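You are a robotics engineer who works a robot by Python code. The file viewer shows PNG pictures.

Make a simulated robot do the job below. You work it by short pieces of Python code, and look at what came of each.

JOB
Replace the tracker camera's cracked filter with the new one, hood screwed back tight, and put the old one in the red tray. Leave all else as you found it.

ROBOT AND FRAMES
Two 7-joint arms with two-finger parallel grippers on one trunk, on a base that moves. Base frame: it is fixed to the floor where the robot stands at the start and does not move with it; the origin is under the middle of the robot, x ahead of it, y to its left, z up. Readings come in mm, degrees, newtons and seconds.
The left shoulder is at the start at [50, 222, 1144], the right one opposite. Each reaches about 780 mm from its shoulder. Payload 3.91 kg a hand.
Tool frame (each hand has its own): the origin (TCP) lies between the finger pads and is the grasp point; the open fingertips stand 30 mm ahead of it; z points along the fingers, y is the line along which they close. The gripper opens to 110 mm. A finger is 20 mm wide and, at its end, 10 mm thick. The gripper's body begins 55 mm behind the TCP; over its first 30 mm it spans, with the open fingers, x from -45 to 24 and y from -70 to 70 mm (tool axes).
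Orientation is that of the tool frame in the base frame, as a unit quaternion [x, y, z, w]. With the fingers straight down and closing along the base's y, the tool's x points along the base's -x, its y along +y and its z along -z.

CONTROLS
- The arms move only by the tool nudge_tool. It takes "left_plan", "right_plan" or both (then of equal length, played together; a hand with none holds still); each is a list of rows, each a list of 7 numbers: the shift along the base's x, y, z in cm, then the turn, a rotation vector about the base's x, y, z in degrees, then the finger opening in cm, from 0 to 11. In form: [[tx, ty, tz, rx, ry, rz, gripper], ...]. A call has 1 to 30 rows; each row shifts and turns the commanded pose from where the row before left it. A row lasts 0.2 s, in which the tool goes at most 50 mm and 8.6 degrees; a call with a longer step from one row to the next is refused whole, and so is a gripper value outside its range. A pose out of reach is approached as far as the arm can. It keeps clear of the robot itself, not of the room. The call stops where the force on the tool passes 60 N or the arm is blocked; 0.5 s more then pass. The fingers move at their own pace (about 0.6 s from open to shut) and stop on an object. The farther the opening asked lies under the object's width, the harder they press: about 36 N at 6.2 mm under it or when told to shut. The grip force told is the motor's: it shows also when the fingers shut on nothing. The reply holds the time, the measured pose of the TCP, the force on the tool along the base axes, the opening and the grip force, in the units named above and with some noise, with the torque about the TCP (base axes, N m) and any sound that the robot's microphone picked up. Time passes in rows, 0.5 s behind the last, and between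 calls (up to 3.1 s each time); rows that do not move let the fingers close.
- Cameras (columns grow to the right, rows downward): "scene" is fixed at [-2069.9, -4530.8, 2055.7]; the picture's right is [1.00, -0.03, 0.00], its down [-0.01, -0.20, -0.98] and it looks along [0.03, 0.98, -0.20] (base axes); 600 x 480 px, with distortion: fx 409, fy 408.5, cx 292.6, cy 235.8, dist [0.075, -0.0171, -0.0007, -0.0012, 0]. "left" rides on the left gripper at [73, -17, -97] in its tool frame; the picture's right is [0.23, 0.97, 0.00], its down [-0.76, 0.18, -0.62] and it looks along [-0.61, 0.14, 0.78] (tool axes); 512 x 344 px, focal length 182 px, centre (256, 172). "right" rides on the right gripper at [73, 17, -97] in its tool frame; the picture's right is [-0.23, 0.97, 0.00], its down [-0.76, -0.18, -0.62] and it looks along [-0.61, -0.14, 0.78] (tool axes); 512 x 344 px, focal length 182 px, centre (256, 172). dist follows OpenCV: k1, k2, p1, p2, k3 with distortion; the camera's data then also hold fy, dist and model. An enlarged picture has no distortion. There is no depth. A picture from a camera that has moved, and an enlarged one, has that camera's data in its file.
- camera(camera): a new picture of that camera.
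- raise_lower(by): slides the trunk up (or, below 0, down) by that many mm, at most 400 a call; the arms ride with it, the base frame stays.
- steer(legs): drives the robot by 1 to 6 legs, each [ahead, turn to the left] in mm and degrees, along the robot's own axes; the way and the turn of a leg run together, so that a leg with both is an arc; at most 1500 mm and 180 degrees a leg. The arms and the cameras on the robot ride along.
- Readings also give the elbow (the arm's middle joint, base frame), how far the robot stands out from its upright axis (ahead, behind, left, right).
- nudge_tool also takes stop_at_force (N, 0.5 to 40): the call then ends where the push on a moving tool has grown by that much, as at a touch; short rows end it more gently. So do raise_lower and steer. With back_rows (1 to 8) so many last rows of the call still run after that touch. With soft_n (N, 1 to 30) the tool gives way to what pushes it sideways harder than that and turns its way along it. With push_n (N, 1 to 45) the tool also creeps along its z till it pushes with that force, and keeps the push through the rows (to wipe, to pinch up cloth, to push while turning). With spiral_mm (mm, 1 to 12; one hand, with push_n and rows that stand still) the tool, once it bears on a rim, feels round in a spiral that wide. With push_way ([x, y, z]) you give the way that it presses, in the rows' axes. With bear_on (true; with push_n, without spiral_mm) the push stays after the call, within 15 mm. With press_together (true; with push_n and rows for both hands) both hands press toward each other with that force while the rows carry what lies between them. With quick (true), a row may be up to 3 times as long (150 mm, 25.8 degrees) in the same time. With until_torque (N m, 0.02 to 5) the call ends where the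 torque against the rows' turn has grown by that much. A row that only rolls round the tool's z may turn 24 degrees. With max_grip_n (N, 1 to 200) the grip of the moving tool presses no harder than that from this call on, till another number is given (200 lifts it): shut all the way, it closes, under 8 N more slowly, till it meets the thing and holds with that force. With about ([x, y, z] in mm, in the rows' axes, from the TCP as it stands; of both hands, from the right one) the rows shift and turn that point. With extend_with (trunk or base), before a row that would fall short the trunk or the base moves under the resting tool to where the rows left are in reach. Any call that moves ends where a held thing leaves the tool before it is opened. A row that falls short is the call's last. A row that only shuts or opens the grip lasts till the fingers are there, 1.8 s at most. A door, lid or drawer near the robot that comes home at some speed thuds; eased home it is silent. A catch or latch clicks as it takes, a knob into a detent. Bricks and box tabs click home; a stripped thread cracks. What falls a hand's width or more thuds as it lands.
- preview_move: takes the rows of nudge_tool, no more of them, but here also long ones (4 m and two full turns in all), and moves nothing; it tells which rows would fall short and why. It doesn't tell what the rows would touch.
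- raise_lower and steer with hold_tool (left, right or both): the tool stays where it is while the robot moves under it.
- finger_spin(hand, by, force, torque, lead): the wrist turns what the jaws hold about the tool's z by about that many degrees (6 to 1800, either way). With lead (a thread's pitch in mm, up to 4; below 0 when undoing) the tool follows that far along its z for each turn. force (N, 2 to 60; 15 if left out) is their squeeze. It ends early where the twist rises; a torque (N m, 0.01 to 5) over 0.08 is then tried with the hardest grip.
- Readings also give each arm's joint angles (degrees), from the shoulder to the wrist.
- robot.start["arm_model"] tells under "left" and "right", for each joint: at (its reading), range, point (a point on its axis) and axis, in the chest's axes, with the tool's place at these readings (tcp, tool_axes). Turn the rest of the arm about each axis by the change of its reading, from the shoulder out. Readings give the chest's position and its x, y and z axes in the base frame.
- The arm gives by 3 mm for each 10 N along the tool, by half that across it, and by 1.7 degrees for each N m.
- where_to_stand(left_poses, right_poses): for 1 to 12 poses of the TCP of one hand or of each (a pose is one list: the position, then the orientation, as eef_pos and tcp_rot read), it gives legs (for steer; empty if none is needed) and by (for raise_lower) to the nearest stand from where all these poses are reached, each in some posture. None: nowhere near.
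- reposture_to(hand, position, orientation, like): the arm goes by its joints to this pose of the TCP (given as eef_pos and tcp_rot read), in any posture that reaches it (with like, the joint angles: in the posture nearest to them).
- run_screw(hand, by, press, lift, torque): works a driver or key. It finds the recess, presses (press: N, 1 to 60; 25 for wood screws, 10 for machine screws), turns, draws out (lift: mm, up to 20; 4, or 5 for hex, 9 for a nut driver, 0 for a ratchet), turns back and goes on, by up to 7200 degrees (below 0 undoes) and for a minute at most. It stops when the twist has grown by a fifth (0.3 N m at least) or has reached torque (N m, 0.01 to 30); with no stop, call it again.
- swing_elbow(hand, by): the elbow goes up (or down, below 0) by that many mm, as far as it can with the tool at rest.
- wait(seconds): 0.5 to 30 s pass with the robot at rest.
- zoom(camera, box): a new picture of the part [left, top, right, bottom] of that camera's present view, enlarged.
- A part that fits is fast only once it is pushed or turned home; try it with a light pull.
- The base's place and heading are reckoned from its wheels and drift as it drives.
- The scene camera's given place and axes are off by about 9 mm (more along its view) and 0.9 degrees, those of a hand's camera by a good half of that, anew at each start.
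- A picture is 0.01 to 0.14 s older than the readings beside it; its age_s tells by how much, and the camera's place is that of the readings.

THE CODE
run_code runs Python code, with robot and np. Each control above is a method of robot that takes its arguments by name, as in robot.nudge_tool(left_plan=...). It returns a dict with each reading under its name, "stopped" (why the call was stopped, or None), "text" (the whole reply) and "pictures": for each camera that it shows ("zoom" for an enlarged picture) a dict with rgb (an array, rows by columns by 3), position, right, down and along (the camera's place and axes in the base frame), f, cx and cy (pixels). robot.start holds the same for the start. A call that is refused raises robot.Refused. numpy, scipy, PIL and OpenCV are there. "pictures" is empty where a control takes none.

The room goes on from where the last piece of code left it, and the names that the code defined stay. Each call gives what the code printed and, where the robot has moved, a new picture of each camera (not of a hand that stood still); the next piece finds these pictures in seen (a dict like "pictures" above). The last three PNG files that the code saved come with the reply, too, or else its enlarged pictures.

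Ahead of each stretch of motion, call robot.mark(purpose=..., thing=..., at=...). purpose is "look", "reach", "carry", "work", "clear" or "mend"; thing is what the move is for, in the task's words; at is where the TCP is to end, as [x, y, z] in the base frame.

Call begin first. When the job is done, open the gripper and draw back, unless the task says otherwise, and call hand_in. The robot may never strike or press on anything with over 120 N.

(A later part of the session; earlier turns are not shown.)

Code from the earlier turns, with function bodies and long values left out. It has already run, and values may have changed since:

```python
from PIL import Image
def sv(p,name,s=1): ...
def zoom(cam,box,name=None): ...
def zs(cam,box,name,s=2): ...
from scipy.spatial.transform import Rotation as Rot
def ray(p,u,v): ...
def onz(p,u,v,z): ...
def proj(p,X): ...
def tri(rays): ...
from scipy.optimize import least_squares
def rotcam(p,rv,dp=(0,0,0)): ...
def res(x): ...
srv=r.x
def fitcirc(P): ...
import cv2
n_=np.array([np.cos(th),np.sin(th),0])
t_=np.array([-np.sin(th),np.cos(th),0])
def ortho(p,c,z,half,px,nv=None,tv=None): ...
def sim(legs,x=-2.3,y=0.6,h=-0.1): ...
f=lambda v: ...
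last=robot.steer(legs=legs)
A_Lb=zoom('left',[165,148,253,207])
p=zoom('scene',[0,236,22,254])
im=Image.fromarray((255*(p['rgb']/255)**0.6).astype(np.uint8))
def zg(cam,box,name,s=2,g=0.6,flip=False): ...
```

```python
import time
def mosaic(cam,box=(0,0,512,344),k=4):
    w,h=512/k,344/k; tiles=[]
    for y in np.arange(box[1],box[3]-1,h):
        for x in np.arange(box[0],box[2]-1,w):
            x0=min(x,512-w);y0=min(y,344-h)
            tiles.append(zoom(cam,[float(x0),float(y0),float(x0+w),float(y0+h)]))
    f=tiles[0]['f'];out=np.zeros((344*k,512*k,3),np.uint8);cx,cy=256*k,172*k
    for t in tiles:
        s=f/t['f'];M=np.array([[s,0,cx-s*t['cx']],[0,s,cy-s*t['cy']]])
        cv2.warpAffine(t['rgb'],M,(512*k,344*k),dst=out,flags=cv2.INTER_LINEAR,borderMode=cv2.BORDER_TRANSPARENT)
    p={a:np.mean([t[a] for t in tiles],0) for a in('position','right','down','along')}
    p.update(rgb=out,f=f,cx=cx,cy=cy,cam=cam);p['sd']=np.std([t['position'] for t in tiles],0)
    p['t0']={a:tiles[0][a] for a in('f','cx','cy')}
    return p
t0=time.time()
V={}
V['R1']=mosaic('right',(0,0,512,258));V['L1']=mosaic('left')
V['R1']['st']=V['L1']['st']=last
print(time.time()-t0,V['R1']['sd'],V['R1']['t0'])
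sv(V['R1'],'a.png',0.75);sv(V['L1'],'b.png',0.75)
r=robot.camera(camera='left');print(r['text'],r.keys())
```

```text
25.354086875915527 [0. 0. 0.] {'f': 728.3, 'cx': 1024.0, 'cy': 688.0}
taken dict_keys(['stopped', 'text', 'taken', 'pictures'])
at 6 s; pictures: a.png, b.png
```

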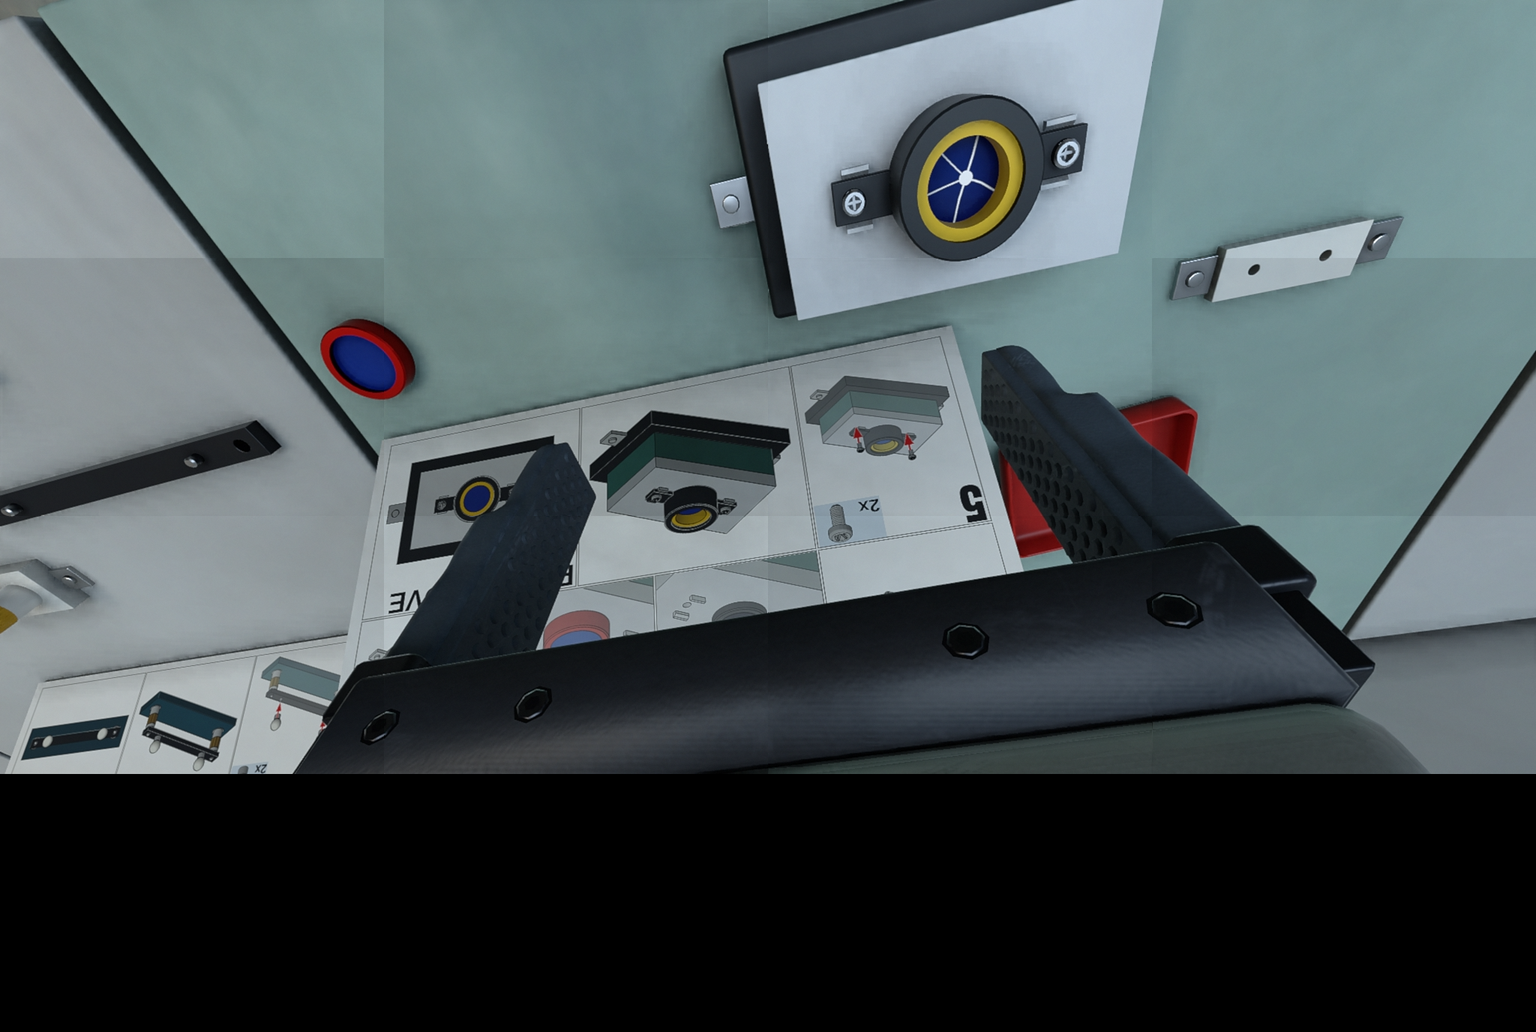

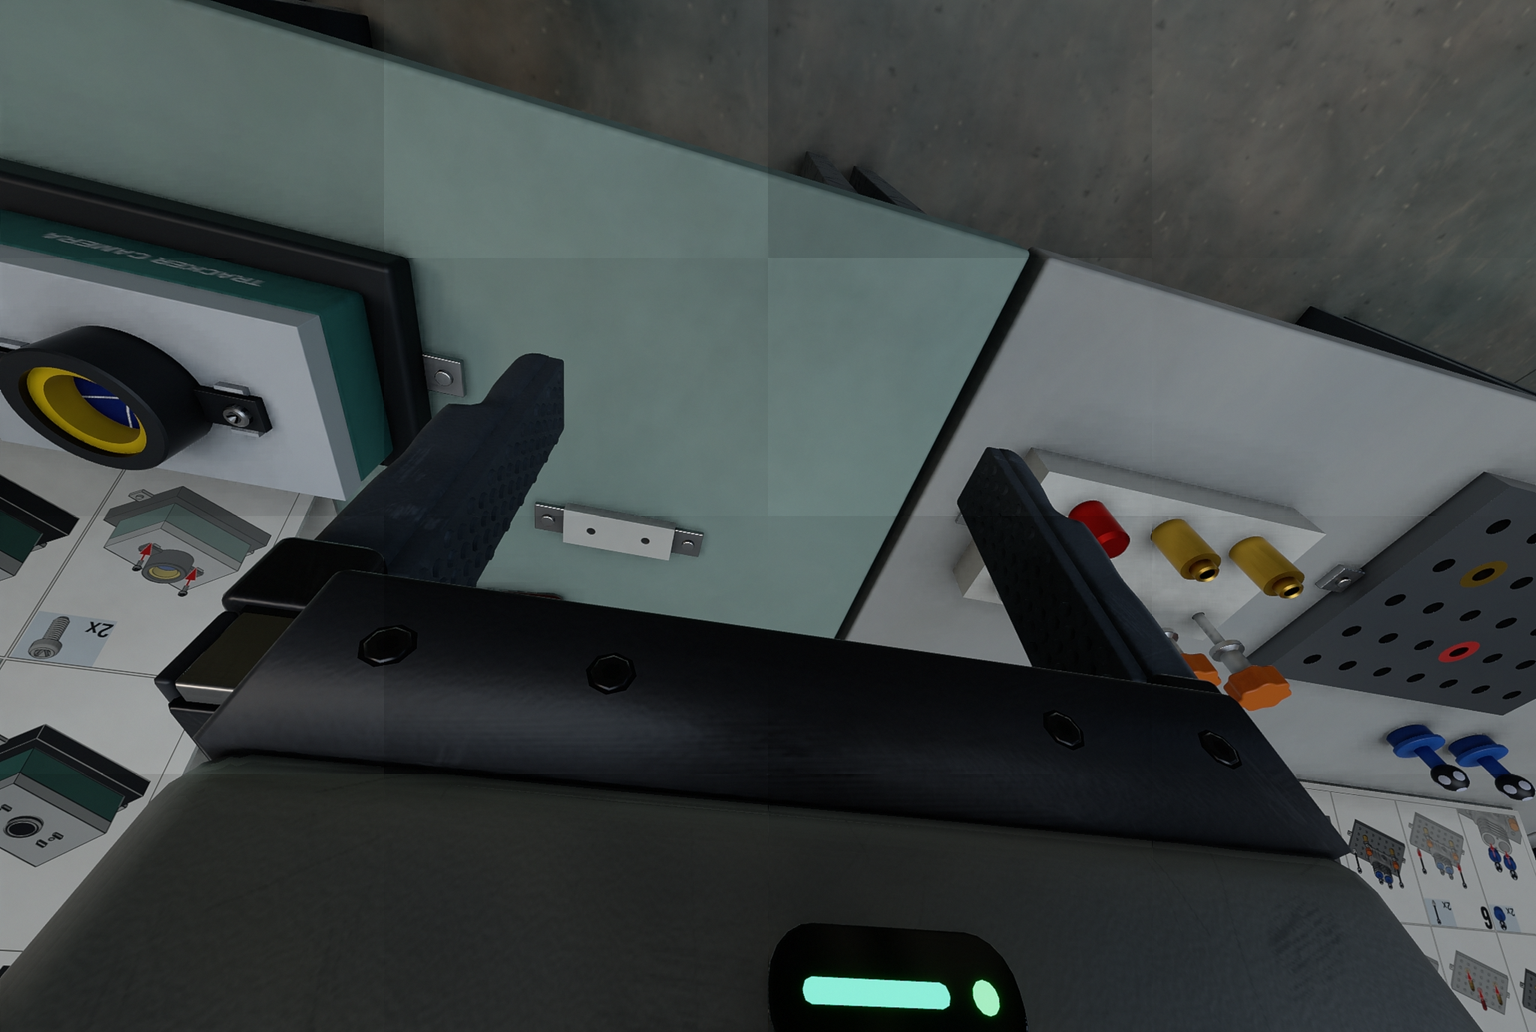

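```python
def Rdown(yaw): return Rot.from_euler('z',yaw,degrees=True)*Rot.from_quat([0,1,0,0])
def NT(n,t,z): return n*n_+t*t_+np.array([0,0,z])
def nt(X): X=np.array(X);return np.array([X@n_,X@t_,X[2]])
def pose(h,st=None):
    st=st or last; return np.array(st[h+'_eef_pos'],float),Rot.from_quat(st[h+'_tcp_rot'])
G={'left':110.,'right':110.}
CMD={h:pose(h) for h in G}
def plan(h,wps,v=35,w=7.5,n=None,start=None):
    # wps: list of (pos,rot,opening); smooth path through them
    p0,r0=start or CMD[h]; P=[p0];Rr=[r0];O=[G[h]]
    for p,r,o in wps:
        P.append(P[-1] if p is None else np.array(p,float));Rr.append(Rr[-1] if r is None else r);O.append(O[-1] if o is None else o)
    L=[max(np.linalg.norm(P[i+1]-P[i])/v,np.degrees((Rr[i+1]*Rr[i].inv()).magnitude())/w,1e-3) for i in range(len(wps))]
    C=np.r_[0,np.cumsum(L)]
    n=n or min(30,max(2,int(np.ceil(C[-1]+1.0))))
    wt=np.ones(n)
    if n>2: wt[0]=wt[-1]=0.5
    s=np.cumsum(wt)/wt.sum()*C[-1]; rows=[];pp,rp=p0,r0
    for x in s:
        i=min(np.searchsorted(C,x-1e-9)-1,len(L)-1);i=max(i,0);a=(x-C[i])/L[i]
        p=P[i]+(P[i+1]-P[i])*a; r=Rot.from_rotvec((Rr[i+1]*Rr[i].inv()).as_rotvec()*a)*Rr[i]; o=O[i]+(O[i+1]-O[i])*a
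        rows.append([float(q) for q in np.r_[(p-pp)/10,np.degrees((r*rp.inv()).as_rotvec()),np.clip(o/10,0,11)]]);pp,rp=p,r
    return rows,(P[-1],Rr[-1]),O[-1]
def brief(r,hs=('left','right')):
    print('t',r['time'],'stopped',r['stopped'])
    for h in hs:
        p,R=pose(h,r);M=R.as_matrix()
        print(h,p,'nt',nt(p)[:2],'z',M[:,2]*57.3,'yaw',round(np.degrees(np.arctan2(-M[1,0],-M[0,0])),1),'F',r[h+'_wrist_force'],'T',r[h+'_wrist_torque'],'op',r[h+'_opening'],r[h+'_gripper_force'],'q',r[h+'_joint angles'])
    known=('time','left_','right_','trunk','robot x','stands','chest')
    for l in r['text'].split('\n'):
        if not l.startswith(known):print('  >',l)
def go(left=None,right=None,v=35,w=7.5,n=None,preview=False,**kw):
    global last
    W={h:x for h,x in(('left',left),('right',right)) if x}
    n=n or max(len(plan(h,x,v,w)[0]) for h,x in W.items())
    PL={h:plan(h,x,v,w,n) for h,x in W.items()}
    args={h+'_plan':PL[h][0] for h in PL}
    if preview: print(robot.preview_move(**args)['text']);return
    last=robot.nudge_tool(**args,**kw)
    for h in PL:
        CMD[h]=PL[h][1] if not last['stopped'] else pose(h);G[h]=PL[h][2]
    brief(last,list(PL));return last
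Rl=Rot.from_euler('z',25,degrees=True)*Rot.from_euler('x',72,degrees=True)*Rdown(0)
pl=NT(560,600,1370)+Rl.apply([0,0,190]);print(pl,nt(pl))
go(left=[(pl,Rl,None)],preview=True)
```

```text
[ 362.5   857.31 1311.29] [ 515.37  775.1  1311.29]
every row is in reach
at 6 s; pictures: scene
```

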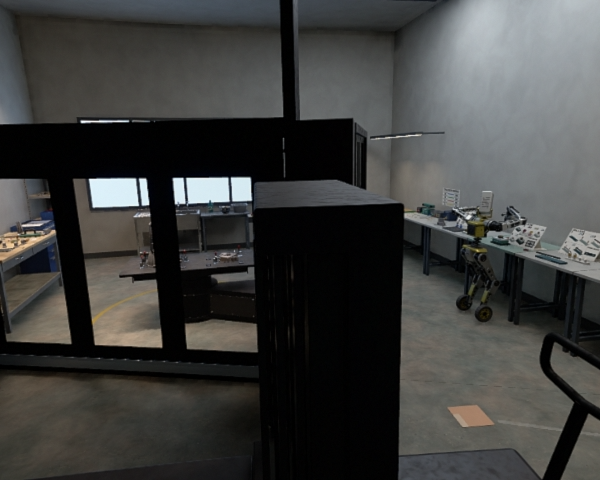

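```python
def mark(pu,th,at): robot.mark(purpose=pu,thing=th,at=[float(round(a,1)) for a in at])
mark('look','screwdriver for the hood screws',pl)
go(left=[(pl,Rl,None)])
V['L2']=mosaic('left',(0,0,512,258))
Image.fromarray(np.rot90((255*(V['L2']['rgb'][:1032]/255)**0.7).astype(np.uint8))).save('a.png')
```

```text
t 8.4 stopped None
left [ 362.4  856.3 1311.1] nt [515.09 774.13] z [-23.33  49.2  -17.83] yaw 25.3 F [-0.2, -0.5, 0.9] T [0.0, 0.03, -0.02] op 110.1 0.0 q [21.3, 139.2, -14.5, 106.2, 65.9, -102.6, 4.5]
  > left joints allow a turn about the tool's z of: [180.0, -170.0]
at 8 s; pictures: scene, left
```

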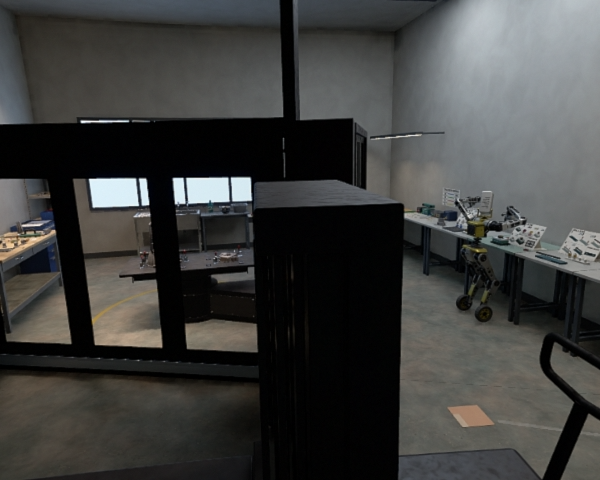

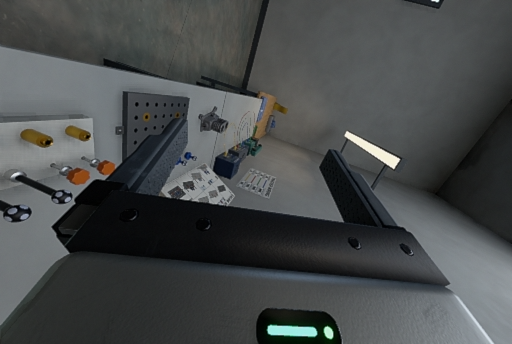

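```python
B_L=zoom('left',[240,88,305,142])
a=np.rot90((255*(B_L['rgb']/255)**0.7).astype(np.uint8));im=Image.fromarray(a);im.resize((im.width*3,im.height*3),Image.LANCZOS).save('b.png')
```

```text
at 8 s; pictures: b.png
```

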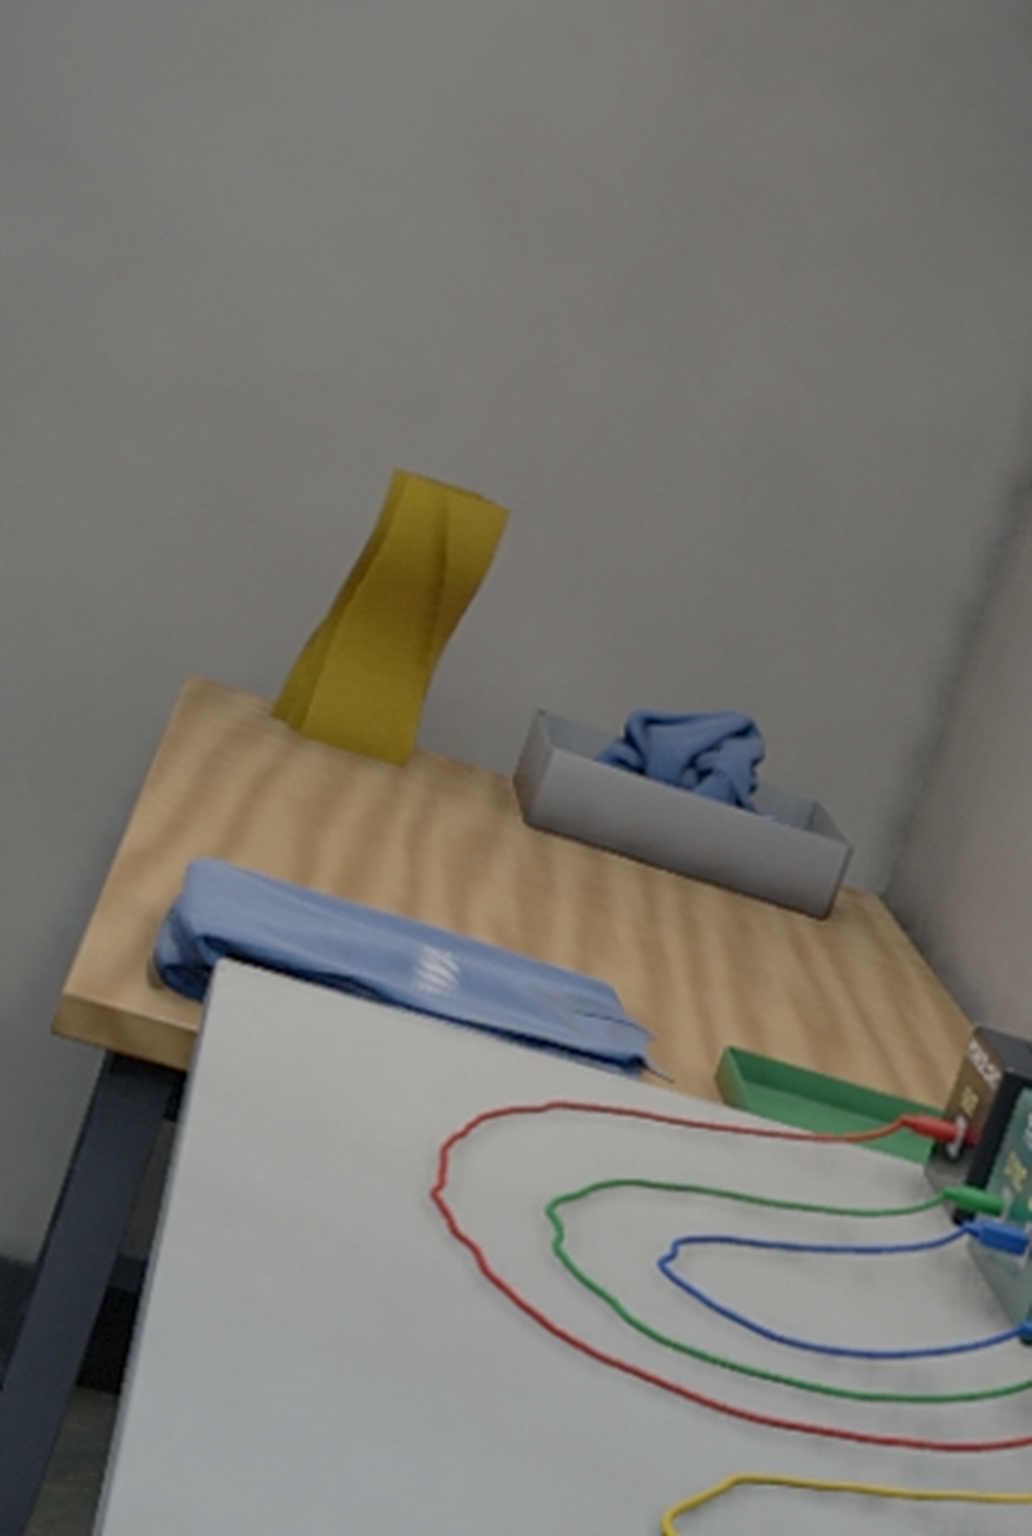

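```python
pl=NT(760,420,1130);Rl=Rdown(-79)
pr=NT(680,-130,1150);Rr_=Rot.from_euler('z',11,degrees=True)*Rot.from_euler('x',-35,degrees=True)*Rdown(0)
go(left=[(pl,Rl,30)],right=[(pr,Rr_,70)],preview=True)
mark('look','screwdriver for the hood screws',pl)
go(left=[(pl,Rl,30)],right=[(pr,Rr_,70)])
V['L3']=mosaic('left',(0,0,512,258));V['R3']=mosaic('right',(0,0,512,258));V['L3']['st']=V['R3']['st']=last
def svg(a,name,s=1,g=0.7):
    im=Image.fromarray((255*(a/255)**g).astype(np.uint8));im.resize((int(im.width*s),int(im.height*s)),Image.LANCZOS).save(name)
svg(V['L3']['rgb'][:1032],'a.png',0.75);svg(V['R3']['rgb'][:1032],'b.png',0.75)
```

```text
every row is in reach
t 12.6 stopped None
left [ 669.7  551.  1131. ] nt [760.36 417.08] z [  0.04   0.41 -57.3 ] yaw -79.0 F [-0.1, 0.3, -0.4] T [-0.01, -0.02, -0.03] op 28.7 0.0 q [-42.9, 141.4, 51.7, 85.3, 124.8, -89.2, -56.8]
right [ 692.5   -0.7 1150. ] nt [ 680.33 -129.26] z [  6.43 -32.31 -46.88] yaw 11.1 F [-0.6, 0.5, -0.2] T [0.0, 0.0, 0.0] op 70.0 0.1 q [144.2, 41.3, -126.2, 109.1, 105.8, -111.1, 50.5]
  > left joints allow a turn about the tool's z of: [120.0, -230.0]
  > right joints allow a turn about the tool's z of: [120.0, -220.0]
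at 13 s; pictures: scene, right, left, a.png, b.png
```

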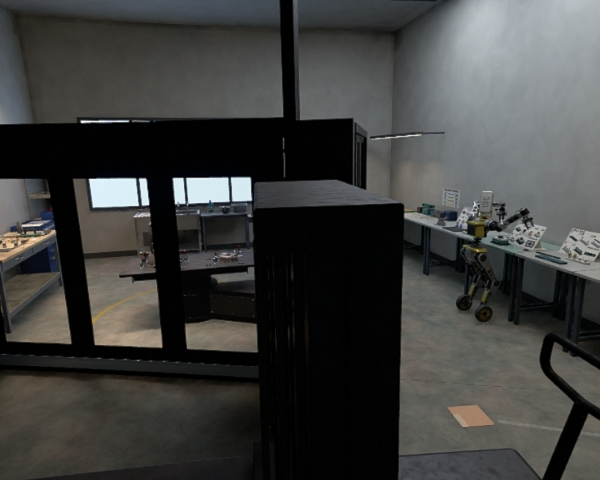

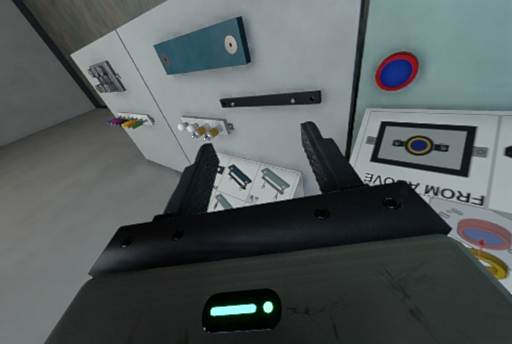

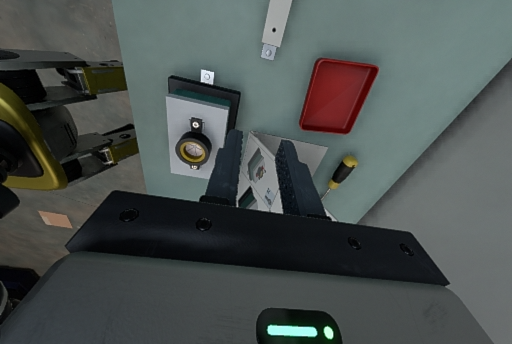

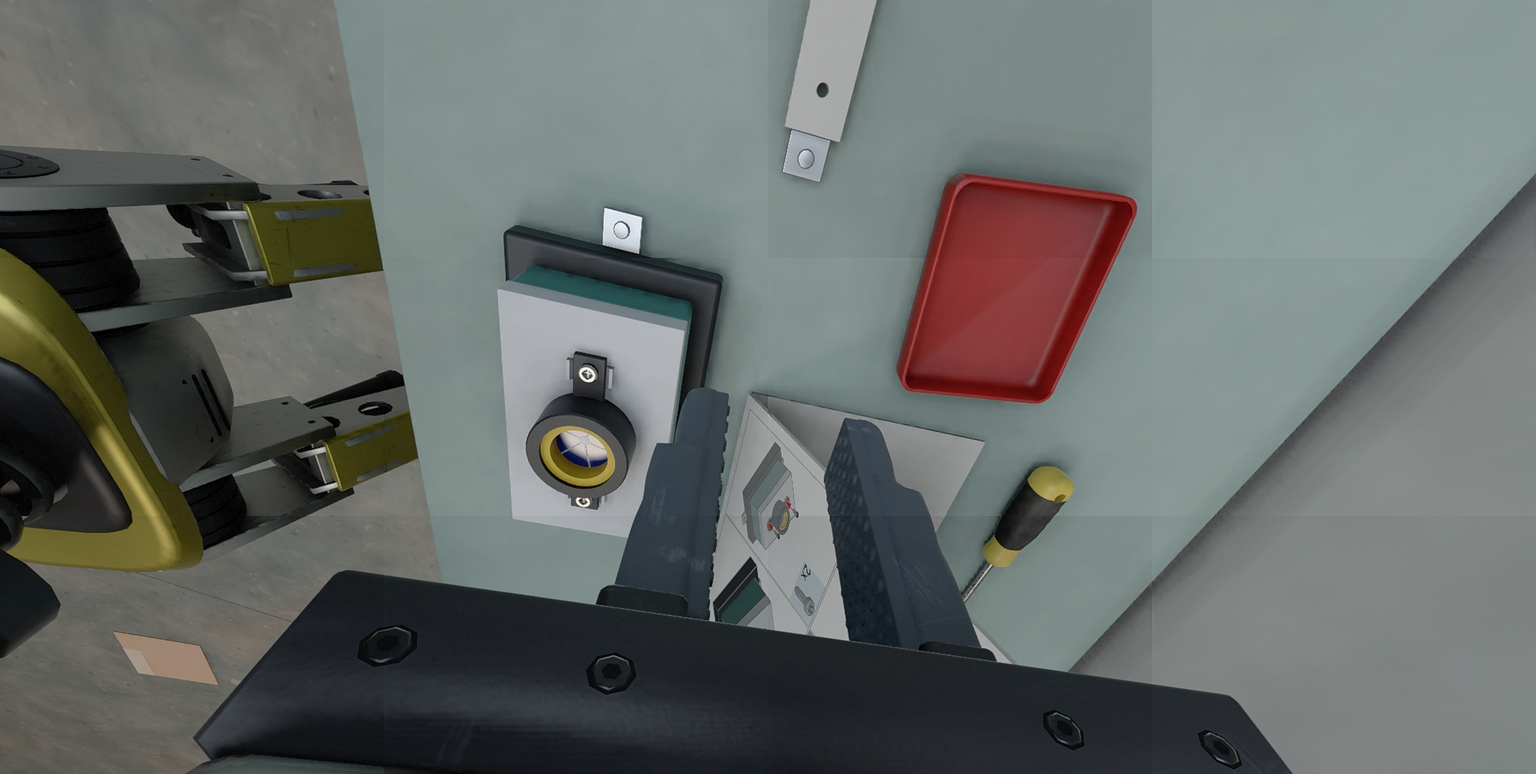

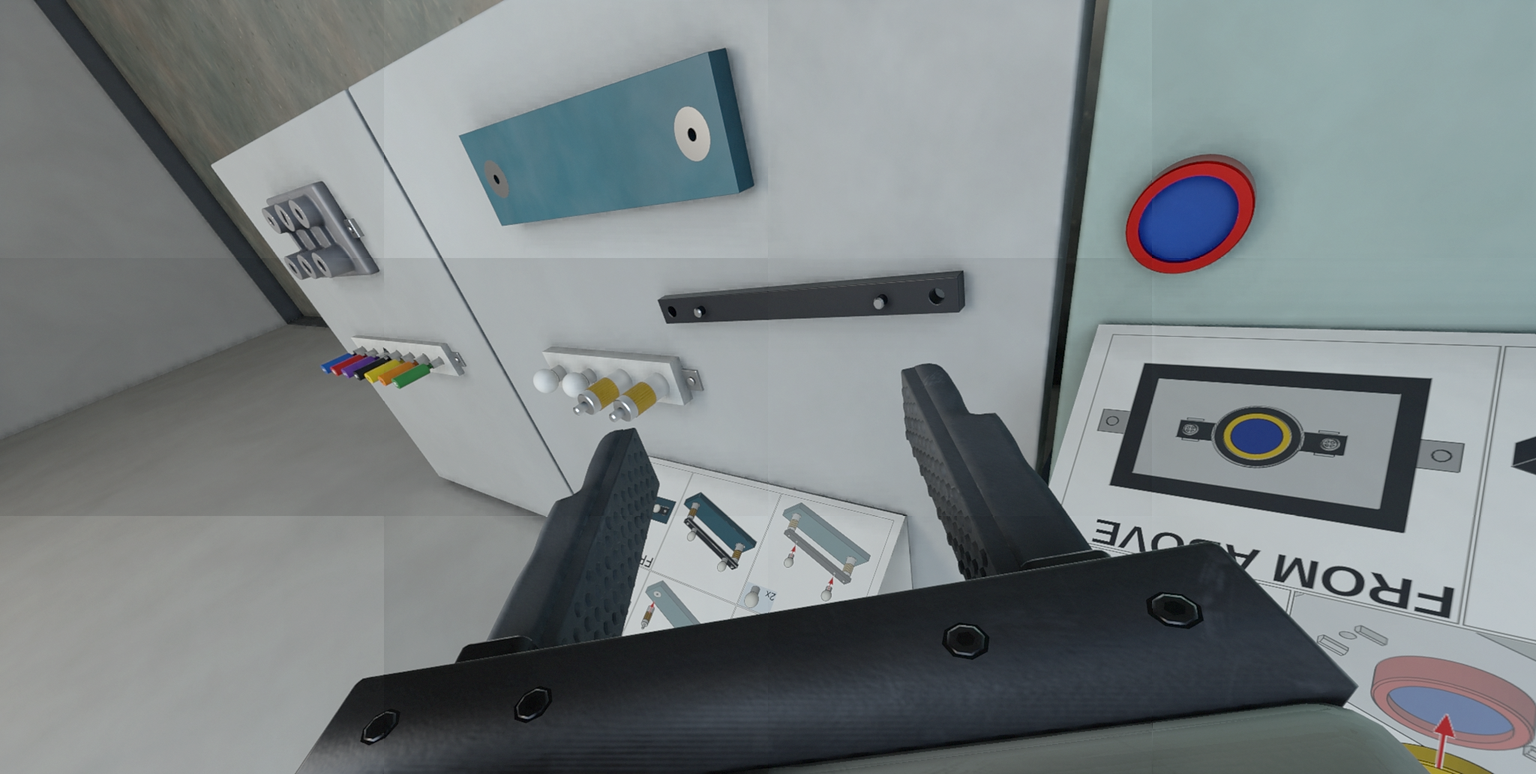

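```python
C_Ld=zg('left',[295,145,385,225],'a.png',2,0.8)
C_Lh=zg('left',[150,113,240,174],'b.png',2,0.8)
C_Lb=zoom('left',[235,0,325,61])
k=4/3
def T(*a):
    X,e=tri([ray(V[n],u*k,v*k) for n,u,v in a]);return nt(X),e
print('screwL',T(('L1',234,418),('R1',1067,154),('L3',588,374)),T(('L1',234,418),('L3',588,374)))
print('screwR',T(('R1',854,203),('L3',583,501)))
print('hole1',T(('L1',591,531),('R1',1253,270),('L3',822,90)),T(('L1',591,531),('L3',822,90)))
print('hole2',T(('L1',645,541),('R1',1325,256)))
print('bolt',T(('L1',444,379),('L3',621,230)))
print('card corner',T(('R1',951,326),('L3',750,393)))
print('filter',T(('R1',362,362),('R3',1189,218)))
for nm,u,v,z in[('butt',1058,468,858),('neck',994,566,856),('shaft',965,598,854),('cardfoot',985,441,845),('tray',957,173,868),('tray',1137,200,868),('tray',1045,403,868),('tray',900,390,868),('back',1071,670,843),('back',1535,177,843),('front',335,0,843),('front',441,580,843),('hip',200,560,760),('hip',100,330,760)]:
    print(nm,nt(onz(V['L3'],u*k,v*k,z)))
Sz=rotcam(zoom('scene',[505,216,551,255]),srv)
def ont(p,u,v,t):
    o,d=ray(p,u,v);return o+d*(t-o@t_)/(d@t_)
print('card',[nt(ont(Sz,u/2,v/2,t)) for u,v,t in[(717,845,-87),(1044,274,-87),(390,130,270),(1066,820,-87),(912,778,-87),(882,565,-87)]])
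zg('scene',[460,195,560,280],'c.png');print(last['text'])
```

```text
screwL (array([672.61, 340.55, 931.78]), [1.5, 2.4, 1.1]) (array([673.87, 340.95, 932.56]), [0.2, 0.2])
screwR (array([671.63, 248.27, 931.14]), [2.1, 2.1])
hole1 (array([772.74, 495.  , 854.27]), [2.6, 2.5, 0.5]) (array([772.26, 495.81, 858.31]), [0.4, 0.4])
hole2 (array([773.28, 535.04, 853.98]), [2.4, 2.4])
bolt (array([672.77, 402.67, 856.73]), [0.5, 0.5])
card corner (array([771.27, 312.07, 848.15]), [1.8, 1.8])
filter (array([707.96, -77.54, 858.5 ]), [0.5, 0.5])
butt [1027.61  309.51  858.  ]
neck [1031.3   196.92  856.  ]
shaft [1025.9   149.05  854.  ]
cardfoot [966.05 312.7  845.  ]
tray [855.7  477.75 868.  ]
tray [962.41 489.7  868.  ]
tray [979.85 362.27 868.  ]
tray [874.27 347.46 868.  ]
back [1207.69   56.62  843.  ]
back [1203.65  556.21  843.  ]
front [519.93 472.21 843.  ]
front [519.69  43.27 843.  ]
hip [204.18 -83.38 760.  ]
hip [226.08 197.2  760.  ]
card [array([795.88, -87.  , 845.42]), array([ 939.83,  -87.  , 1111.79]), array([ 885.99,  270.  , 1121.13]), array([988.4 , -87.  , 845.26]), array([899.61, -87.  , 871.37]), array([869.24, -87.  , 976.26])]
time: 12.6
left_eef_pos: [669.7, 551.0, 1131.0]
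left_tcp_rot: [0.636, 0.772, 0.003, -0.002]
left_wrist_force: [-0.1, 0.3, -0.4]
left_wrist_torque: [-0.01, -0.02, -0.03]
left_opening: 28.7
left_gripper_force: 0.0
left_joint angles: [-42.9, 141.4, 51.7, 85.3, 124.8, -89.2, -56.8]
left_elbow: [396.1, 644.8, 1312.1]
right_eef_pos: [692.5, -0.7, 1150.0]
right_tcp_rot: [-0.092, 0.949, -0.3, 0.03]
right_wrist_force: [-0.6, 0.5, -0.2]
right_wrist_torque: [0.0, 0.0, 0.0]
right_opening: 70.0
right_gripper_force: 0.1
right_joint angles: [144.2, 41.3, -126.2, 109.1, 105.8, -111.1, 50.5]
right_elbow: [534.7, -147.6, 1329.3]
left joints allow a turn about the tool's z of: [120.0, -230.0]
right joints allow a turn about the tool's z of: [120.0, -220.0]
trunk travel left (down, up): [-386.0, 96.0]
robot x, y, heading: [257.2, 211.3, 11.8]
stands out: [529.0, 293.0, 470.0, 478.0]
chest position: [256.9, 210.9, 1146.2]
chest axes: [[0.9789, 0.2044, 0.0], [-0.2044, 0.9789, -0.0001], [0.0, 0.0001, 1.0]]
at 13 s; pictures: a.png, b.png, c.png
```

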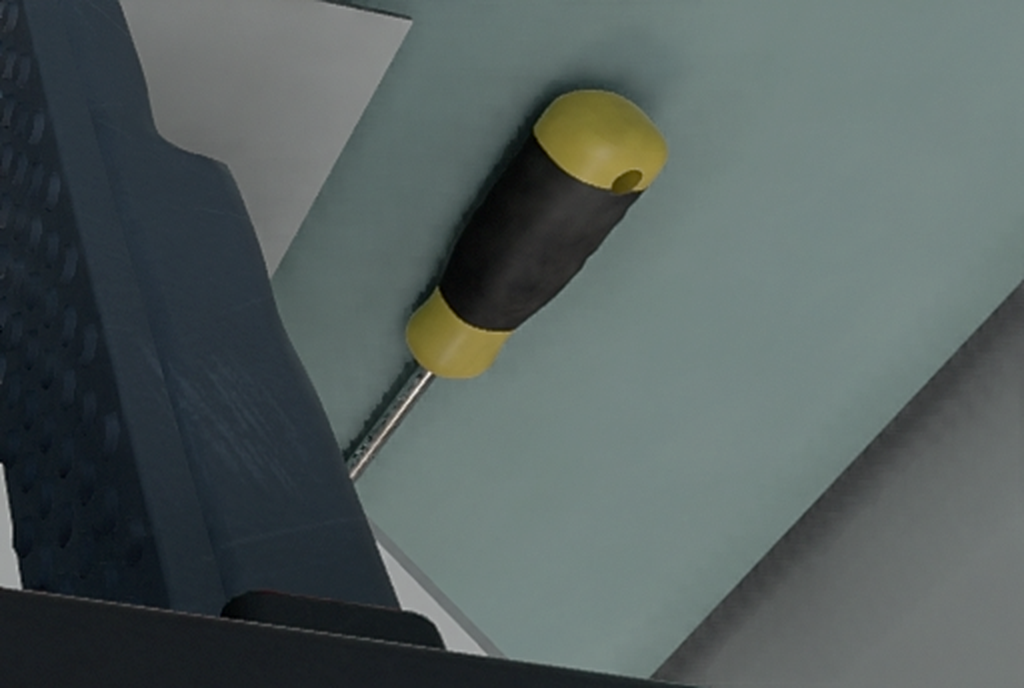

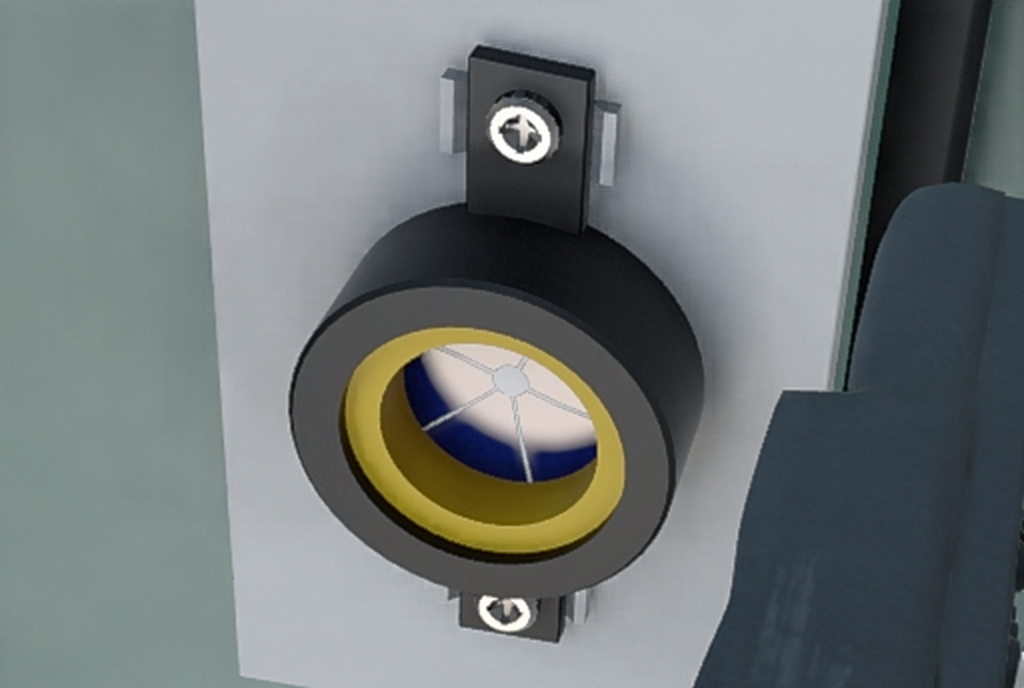

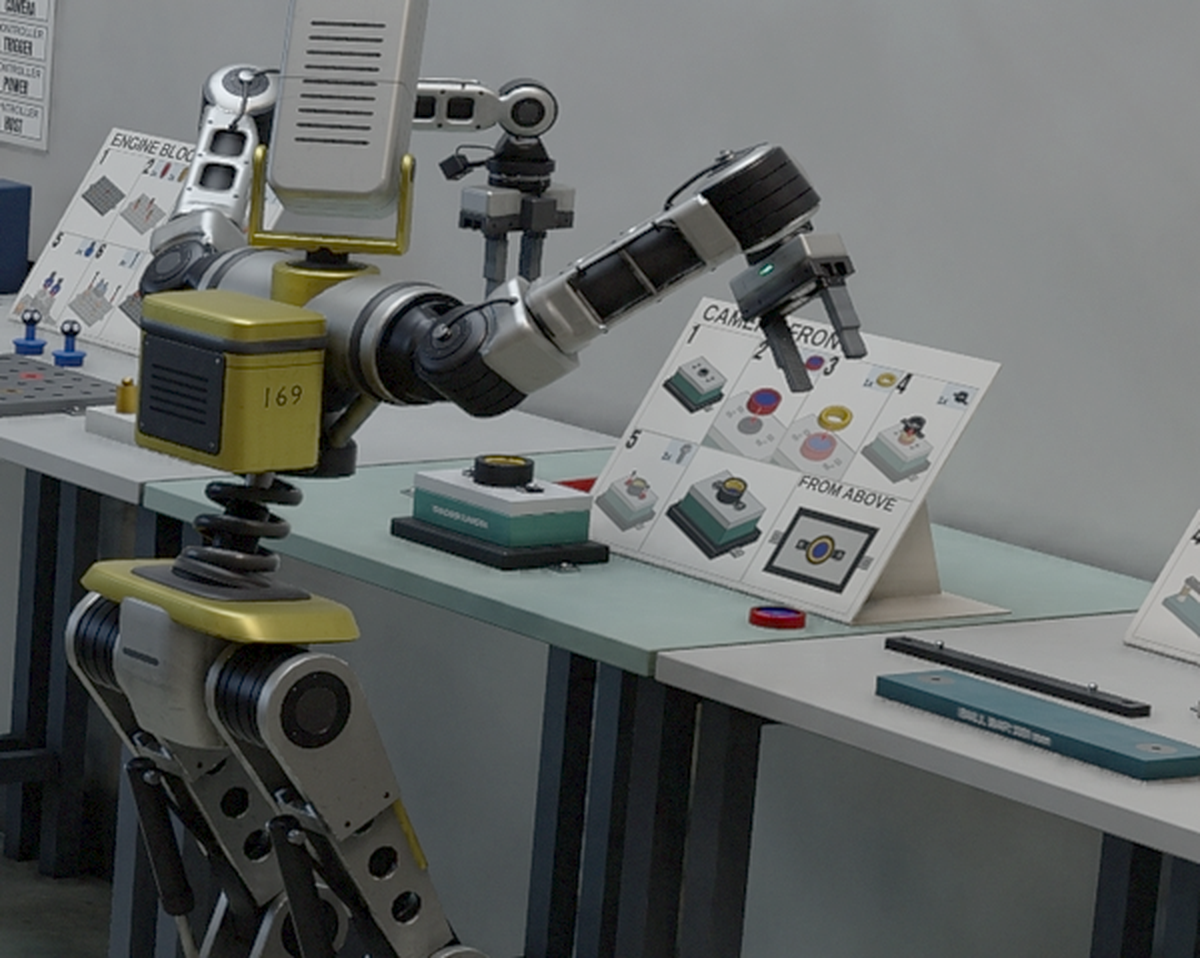

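```python
AM=robot.start['arm_model']
def fk(h,q):
    m=AM[h];R=np.eye(3);t=np.zeros(3);pts=[]
    for i in range(7):
        p=np.array(m['point'][i]);a=np.array(m['axis'][i]);pts.append(R@p+t)
        Ri=cv2.Rodrigues(a/np.linalg.norm(a)*np.radians(q[i]-m['at'][i]))[0]
        t=t+R@(p-Ri@p);R=R@Ri
    return R@np.array(m['tcp'])+t,R@np.array(m['tool_axes']).T,np.array(pts)
def ik(h,p,R,stand,q0,ez=None):
    c,hd=stand;B=Rot.from_euler('z',hd,degrees=True);pl=B.inv().apply(p-c);Rl=(B.inv()*R).as_matrix()
    lo,hi=np.array(AM[h]['range']).T
    def f(q):
        P,M,pts=fk(h,q);e=[P-pl,200*cv2.Rodrigues(M@Rl.T)[0].ravel(),0.003*(q-q0)]
        if ez is not None:e.append([0.03*(pts[3][2]-ez)])
        return np.concatenate(e)
    r=least_squares(f,np.clip(q0,lo+1,hi-1),bounds=(lo,hi));P,M,pts=fk(h,r.x)
    return r.x,np.linalg.norm(r.fun[:6]),B.apply(pts)+c
cardpts=np.array([NT(771+150*a,t,846+270*a) for a in np.linspace(0,1,28) for t in np.linspace(-108,312,43)])
def segd(a,b,P=None):
    P=cardpts if P is None else P
    s=np.clip((P-a)@(b-a)/((b-a)@(b-a)),0,1);return np.linalg.norm(P-(a+s[:,None]*(b-a)),axis=1).min()
def Rtilt(yaw,axis,deg): return Rot.from_rotvec(np.radians(deg)*axis)*Rdown(yaw)
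for tilt in(25,32):
  Rg=Rtilt(100.7,n_,-tilt); pg=NT(1025,232,860)-Rg.apply([0,0,18]);print('tilt',tilt,nt(Rg.apply([0,0,1])),nt(Rg.apply([1,0,0])))
  for n0,t0,hd in[(370,370,-28),(380,330,-25),(390,290,-20),(400,240,-15),(350,370,-35),(440,160,0)]:
    st=(NT(n0,t0,1144),10.7+hd);print(' stand',n0,t0,hd)
    for ez in(-50,40):
        q,e,pts=ik('left',pg,Rg,st,np.array([80,40,-70,40,90,-80,90.]),ez)
        print('   L',q.round(),round(e,1),'card',round(segd(pts[3],pts[5])),round(np.linalg.norm(pts[5]-pts[1])))
    if tilt==25:
        q,e,pts=ik('right',NT(672,340,1110),Rdown(60),st,np.array([98,4,-70,83,97,-110,20.]),80);print('   R',q.round(),round(e,1))
```

```text
tilt 25 [ 0.   -0.42 -0.91] [ 0.   -0.91  0.42]
 stand 370 370 -28
   L [ 79.  25. -87.  42. 104. -64. 129.] 0.0 card 89 561
   L [  97.   16. -145.   42.  164.  -51.  114.] 0.0 card 72 561
   R [ 105.   -9.  -73.   91.  105. -104.   27.] 0.0
 stand 380 330 -25
   L [ 79.  29. -88.  49. 104. -64. 130.] 0.0 card 90 549
   L [ 100.   19. -146.   49.  164.  -48.  112.] 0.0 card 70 549
   R [ 105.  -13.  -72.   90.  105. -104.   33.] 0.0
 stand 390 290 -20
   L [ 79.  28. -89.  51. 104. -65. 128.] 0.0 card 87 545
   L [ 101.   17. -146.   51.  164.  -48.  109.] 0.0 card 66 545
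   R [ 105.  -15.  -71.   90.  105. -104.   40.] 0.0
 stand 400 240 -15
   L [ 79.  28. -89.  53. 105. -66. 125.] 0.0 card 81 542
   L [ 101.   18. -144.   53.  162.  -49.  106.] 0.0 card 61 542
   R [ 106.  -20.  -71.   85.  104. -104.   45.] 0.0
 stand 350 370 -35
   L [ 78.  36. -86.  46. 104. -64. 130.] 0.0 card 89 554
   L [  99.   27. -147.   46.  164.  -49.  113.] 0.0 card 71 554
   R [ 105.  -17.  -73.   80.  103. -104.   17.] 0.0
 stand 440 160 0
   L [ 80.  18. -90.  50. 107. -69. 117.] 0.0 card 68 547
   L [ 100.    9. -143.   50.  164.  -53.   99.] 0.0 card 48 547
   R [ 106.  -23.  -71.   82.  103. -104.   60.] 0.0
tilt 32 [-0.   -0.53 -0.85] [ 0.   -0.85  0.53]
 stand 370 370 -28
   L [ 79.  29. -92.  46. 114. -58. 125.] 0.0 card 108 555
   L [  96.   22. -139.   46.  164.  -47.  109.] 0.0 card 95 555
 stand 380 330 -25
   L [ 79.  32. -91.  52. 113. -58. 125.] 0.0 card 108 544
   L [  98.   24. -140.   52.  164.  -45.  107.] 0.0 card 93 544
 stand 390 290 -20
   L [ 79.  31. -91.  53. 114. -59. 123.] 0.0 card 105 541
   L [  98.   23. -139.   53.  164.  -46.  104.] 0.0 card 90 541
 stand 400 240 -15
   L [ 79.  31. -92.  54. 115. -61. 119.] 0.0 card 99 539
   L [  98.   23. -139.   54.  164.  -48.  101.] 0.0 card 84 539
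 stand 350 370 -35
   L [ 78.  39. -89.  49. 113. -58. 125.] 0.0 card 108 549
   L [  98.   32. -141.   50.  164.  -46.  108.] 0.0 card 94 549
 stand 440 160 0
   L [ 80.  20. -94.  50. 118. -65. 111.] 0.0 card 85 547
   L [  96.   13. -137.   50.  164.  -53.   95.] 0.0 card 71 547
at 13 s; pictures: none, as the robot has not moved
```

```python
def RB(x,y,z):
    X,Y,H=last['robot x, y, heading'];return np.array([X,Y,0])+Rot.from_euler('z',H,degrees=True).apply([x,y,z])
def HD(): return last['robot x, y, heading'][2]
CMD={h:pose(h) for h in G}
mark('reach','screwdriver',NT(1025,240,876))
go(left=[(RB(440,340,1150),Rdown(HD()+40),52)],right=[(RB(350,-210,1140),Rdown(HD()+90),52)],w=8.2)
if not last['stopped']:
    X,Y,H=last['robot x, y, heading'];goal=NT(385,298,0)
    f=lambda v:[[20,v[0]],[v[1],0],[40,10.7-21-H-v[0]]]
    v=least_squares(lambda v:sim(f(v),X,Y,H)[:2]-goal[:2],[50,100]).x
    legs=[[float(round(a,1)),float(round(b,1))] for a,b in f(v)];print(legs)
    last=robot.steer(legs=legs);brief(last);print(last['robot x, y, heading'],nt(last['chest position']))
    CMD={h:pose(h) for h in G}
zg('scene',[460,195,560,280],'c.png');
```

```text
t 16.7 stopped None
left [ 616.   635.3 1149. ] nt [723.24 509.88] z [  0.1    0.05 -57.3 ] yaw 51.8 F [-0.7, -0.6, -1.5] T [0.01, 0.02, 0.01] op 53.0 0.1 q [-26.0, 134.9, 31.4, 87.9, 129.4, -88.8, 59.9]
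right [ 642.6   76.7 1140. ] nt [645.67 -43.94] z [  0.23   0.11 -57.3 ] yaw 101.9 F [-0.8, 0.4, -0.9] T [-0.01, 0.0, 0.0] op 51.1 0.1 q [134.6, 52.9, -105.5, 114.3, 122.2, -98.2, -30.0]
  > left joints allow a turn about the tool's z of: [240.0, -120.0]
  > right joints allow a turn about the tool's z of: [220.0, -150.0]
[[20.0, 67.4], [121.3, 0.0], [40.0, -89.5]]
t 24.3 stopped stopped in leg 2: the robot was blocked (the scanner: something stands in the base's way); the commanded pose is now the measured one
left [  26.5  799.4 1149.5] nt [174.46 780.58] z [  0.12   0.2  -57.3 ] yaw 119.7 F [0.6, -0.1, -0.3] T [0.03, -0.03, 0.0] op 53.0 0.1 q [-26.0, 134.9, 31.5, 87.9, 129.5, -88.7, 60.0]
right [ 554.1  615.3 1140.9] nt [658.71 501.72] z [  0.01   0.11 -57.3 ] yaw 170.0 F [-0.2, 0.3, 0.2] T [0.0, 0.02, 0.01] op 51.1 0.1 q [134.6, 52.9, -105.4, 114.2, 122.3, -98.3, -30.0]
  > stops so far: 1
  > stopped in leg 2: the robot was blocked (the scanner: something stands in the base's way); the commanded pose is now the measured one
[286.9, 309.7, 79.7] [ 338.56  250.29 1145.2 ]
at 24 s; pictures: scene, right, left, c.png
```

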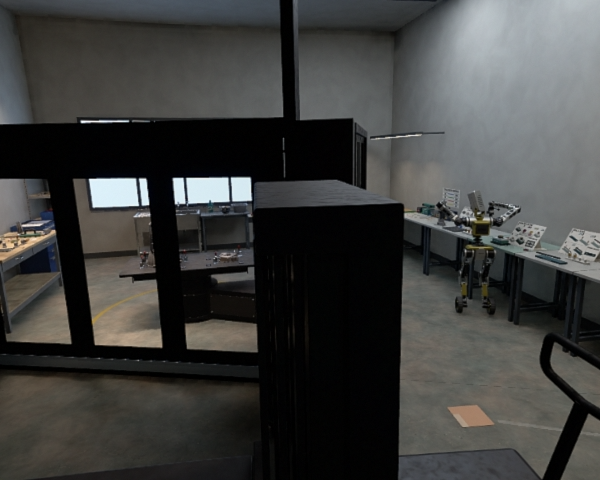

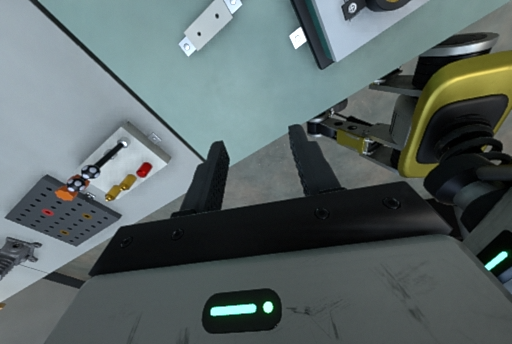

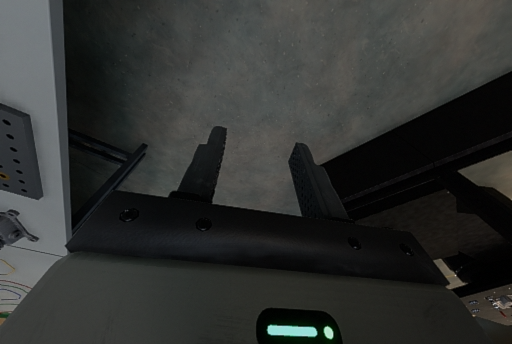

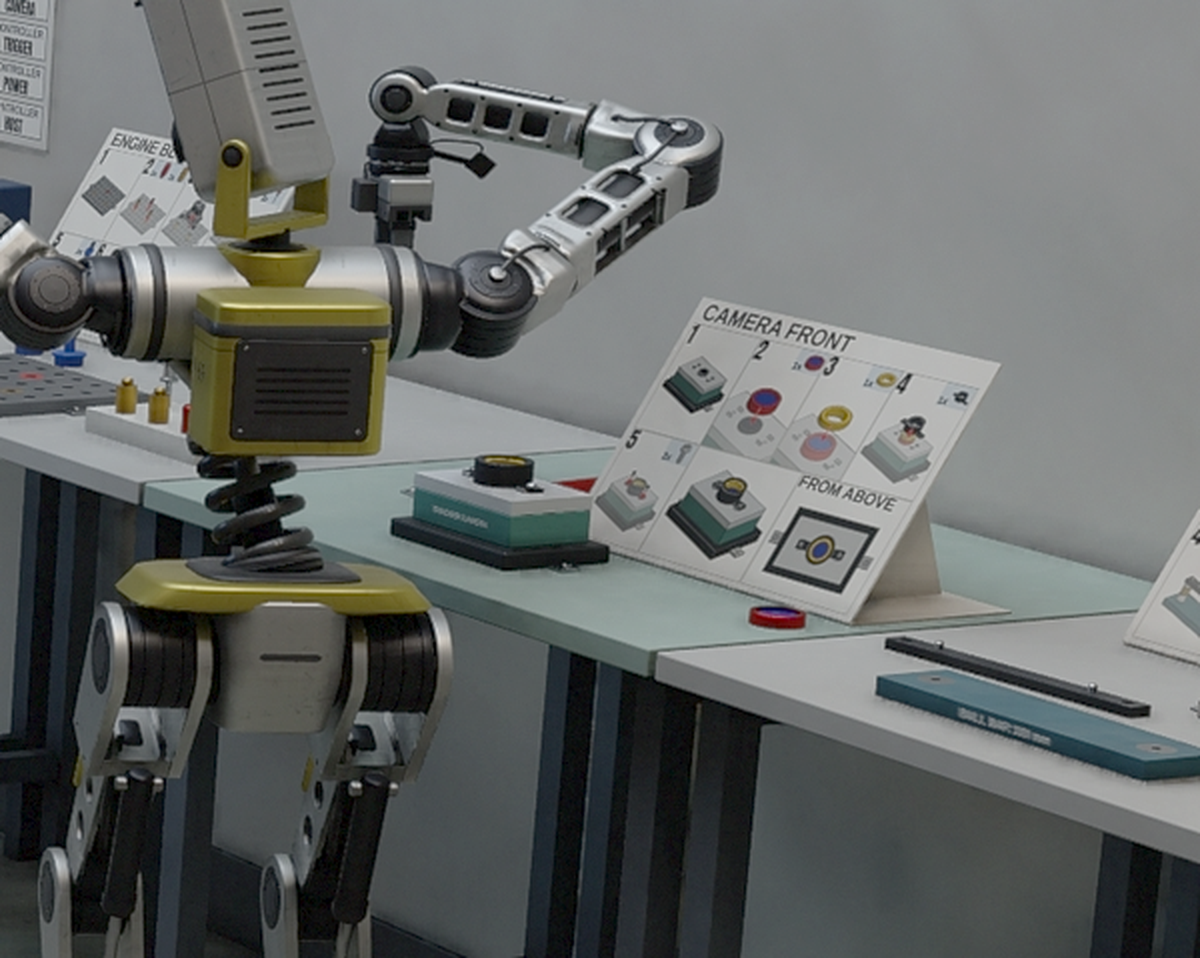

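```python
p=zg('right',[256,0,512,200],'a.png',2)
q=seen['right']
print('edge',nt(onz(q,290,128,846)),nt(onz(q,505,5,846)),'hip',nt(onz(q,440,72,760)),nt(onz(q,470,35,680)),'knee',nt(onz(q,310,125,380)))
print('legs',nt(onz(seen['left'],146,146,0)))
for tilt in(25,):
  Rg=Rtilt(100.7,n_,-tilt); pg=NT(1025,232,860)-Rg.apply([0,0,18])
  for n0,t0,hd in[(339,250,-30),(339,250,-35),(380,270,-20),(390,270,-18)]:
    st=(NT(n0,t0,1144),10.7+hd);print(' stand',n0,t0,hd)
    for ez in(-50,40):
        q,e,pts=ik('left',pg,Rg,st,np.array([80,40,-70,40,90,-80,90.]),ez)
        print('   L',q.round(),round(e,1),'card',round(segd(pts[3],pts[5])),round(np.linalg.norm(pts[5]-pts[1])))
    q,e,pts=ik('right',NT(672,340,1110),Rdown(60),st,np.array([98,4,-70,83,97,-110,20.]),80);print('   R',q.round(),round(e,1))
print(robot.where_to_stand(left_poses=[[*map(float,pg),*map(float,Rg.as_quat())]])['text'])
```

```text
edge [526.71 496.68 846.  ] [523.56 117.88 846.  ] hip [414.38 151.12 760.  ] [416.97  35.89 680.  ] knee [254.29 451.44 380.  ]
legs [ 554.48 1800.67    0.  ]
 stand 339 250 -30
   L [ 77.  43. -84.  49. 107. -68. 120.] 0.0 card 74 549
   L [ 101.   34. -147.   49.  163.  -52.  103.] 0.0 card 55 549
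   R [128. -23. -90.  74. 128. -79.  16.] 31.8
 stand 339 250 -35
   L [ 74.  53. -81.  57. 105. -67. 123.] 0.0 card 78 533
   L [ 104.   44. -146.   57.  156.  -49.  106.] 0.0 card 60 533
   R [131. -23. -90.  77. 130. -74.  13.] 47.6
 stand 380 270 -20
   L [ 79.  29. -88.  49. 105. -66. 125.] 0.0 card 81 549
   L [ 100.   19. -146.   49.  164.  -50.  107.] 0.0 card 62 549
   R [ 106.  -19.  -72.   83.  104. -104.   38.] 0.0
 stand 390 270 -18
   L [ 79.  27. -88.  50. 105. -66. 126.] 0.0 card 83 547
   L [ 100.   17. -145.   50.  164.  -49.  107.] 0.0 card 63 547
   R [ 105.  -17.  -71.   87.  104. -104.   41.] 0.0
legs: [[0.0, -90.0], [75.0, 0.0]]
by: -200.0
at 24 s; pictures: scene, a.png
```

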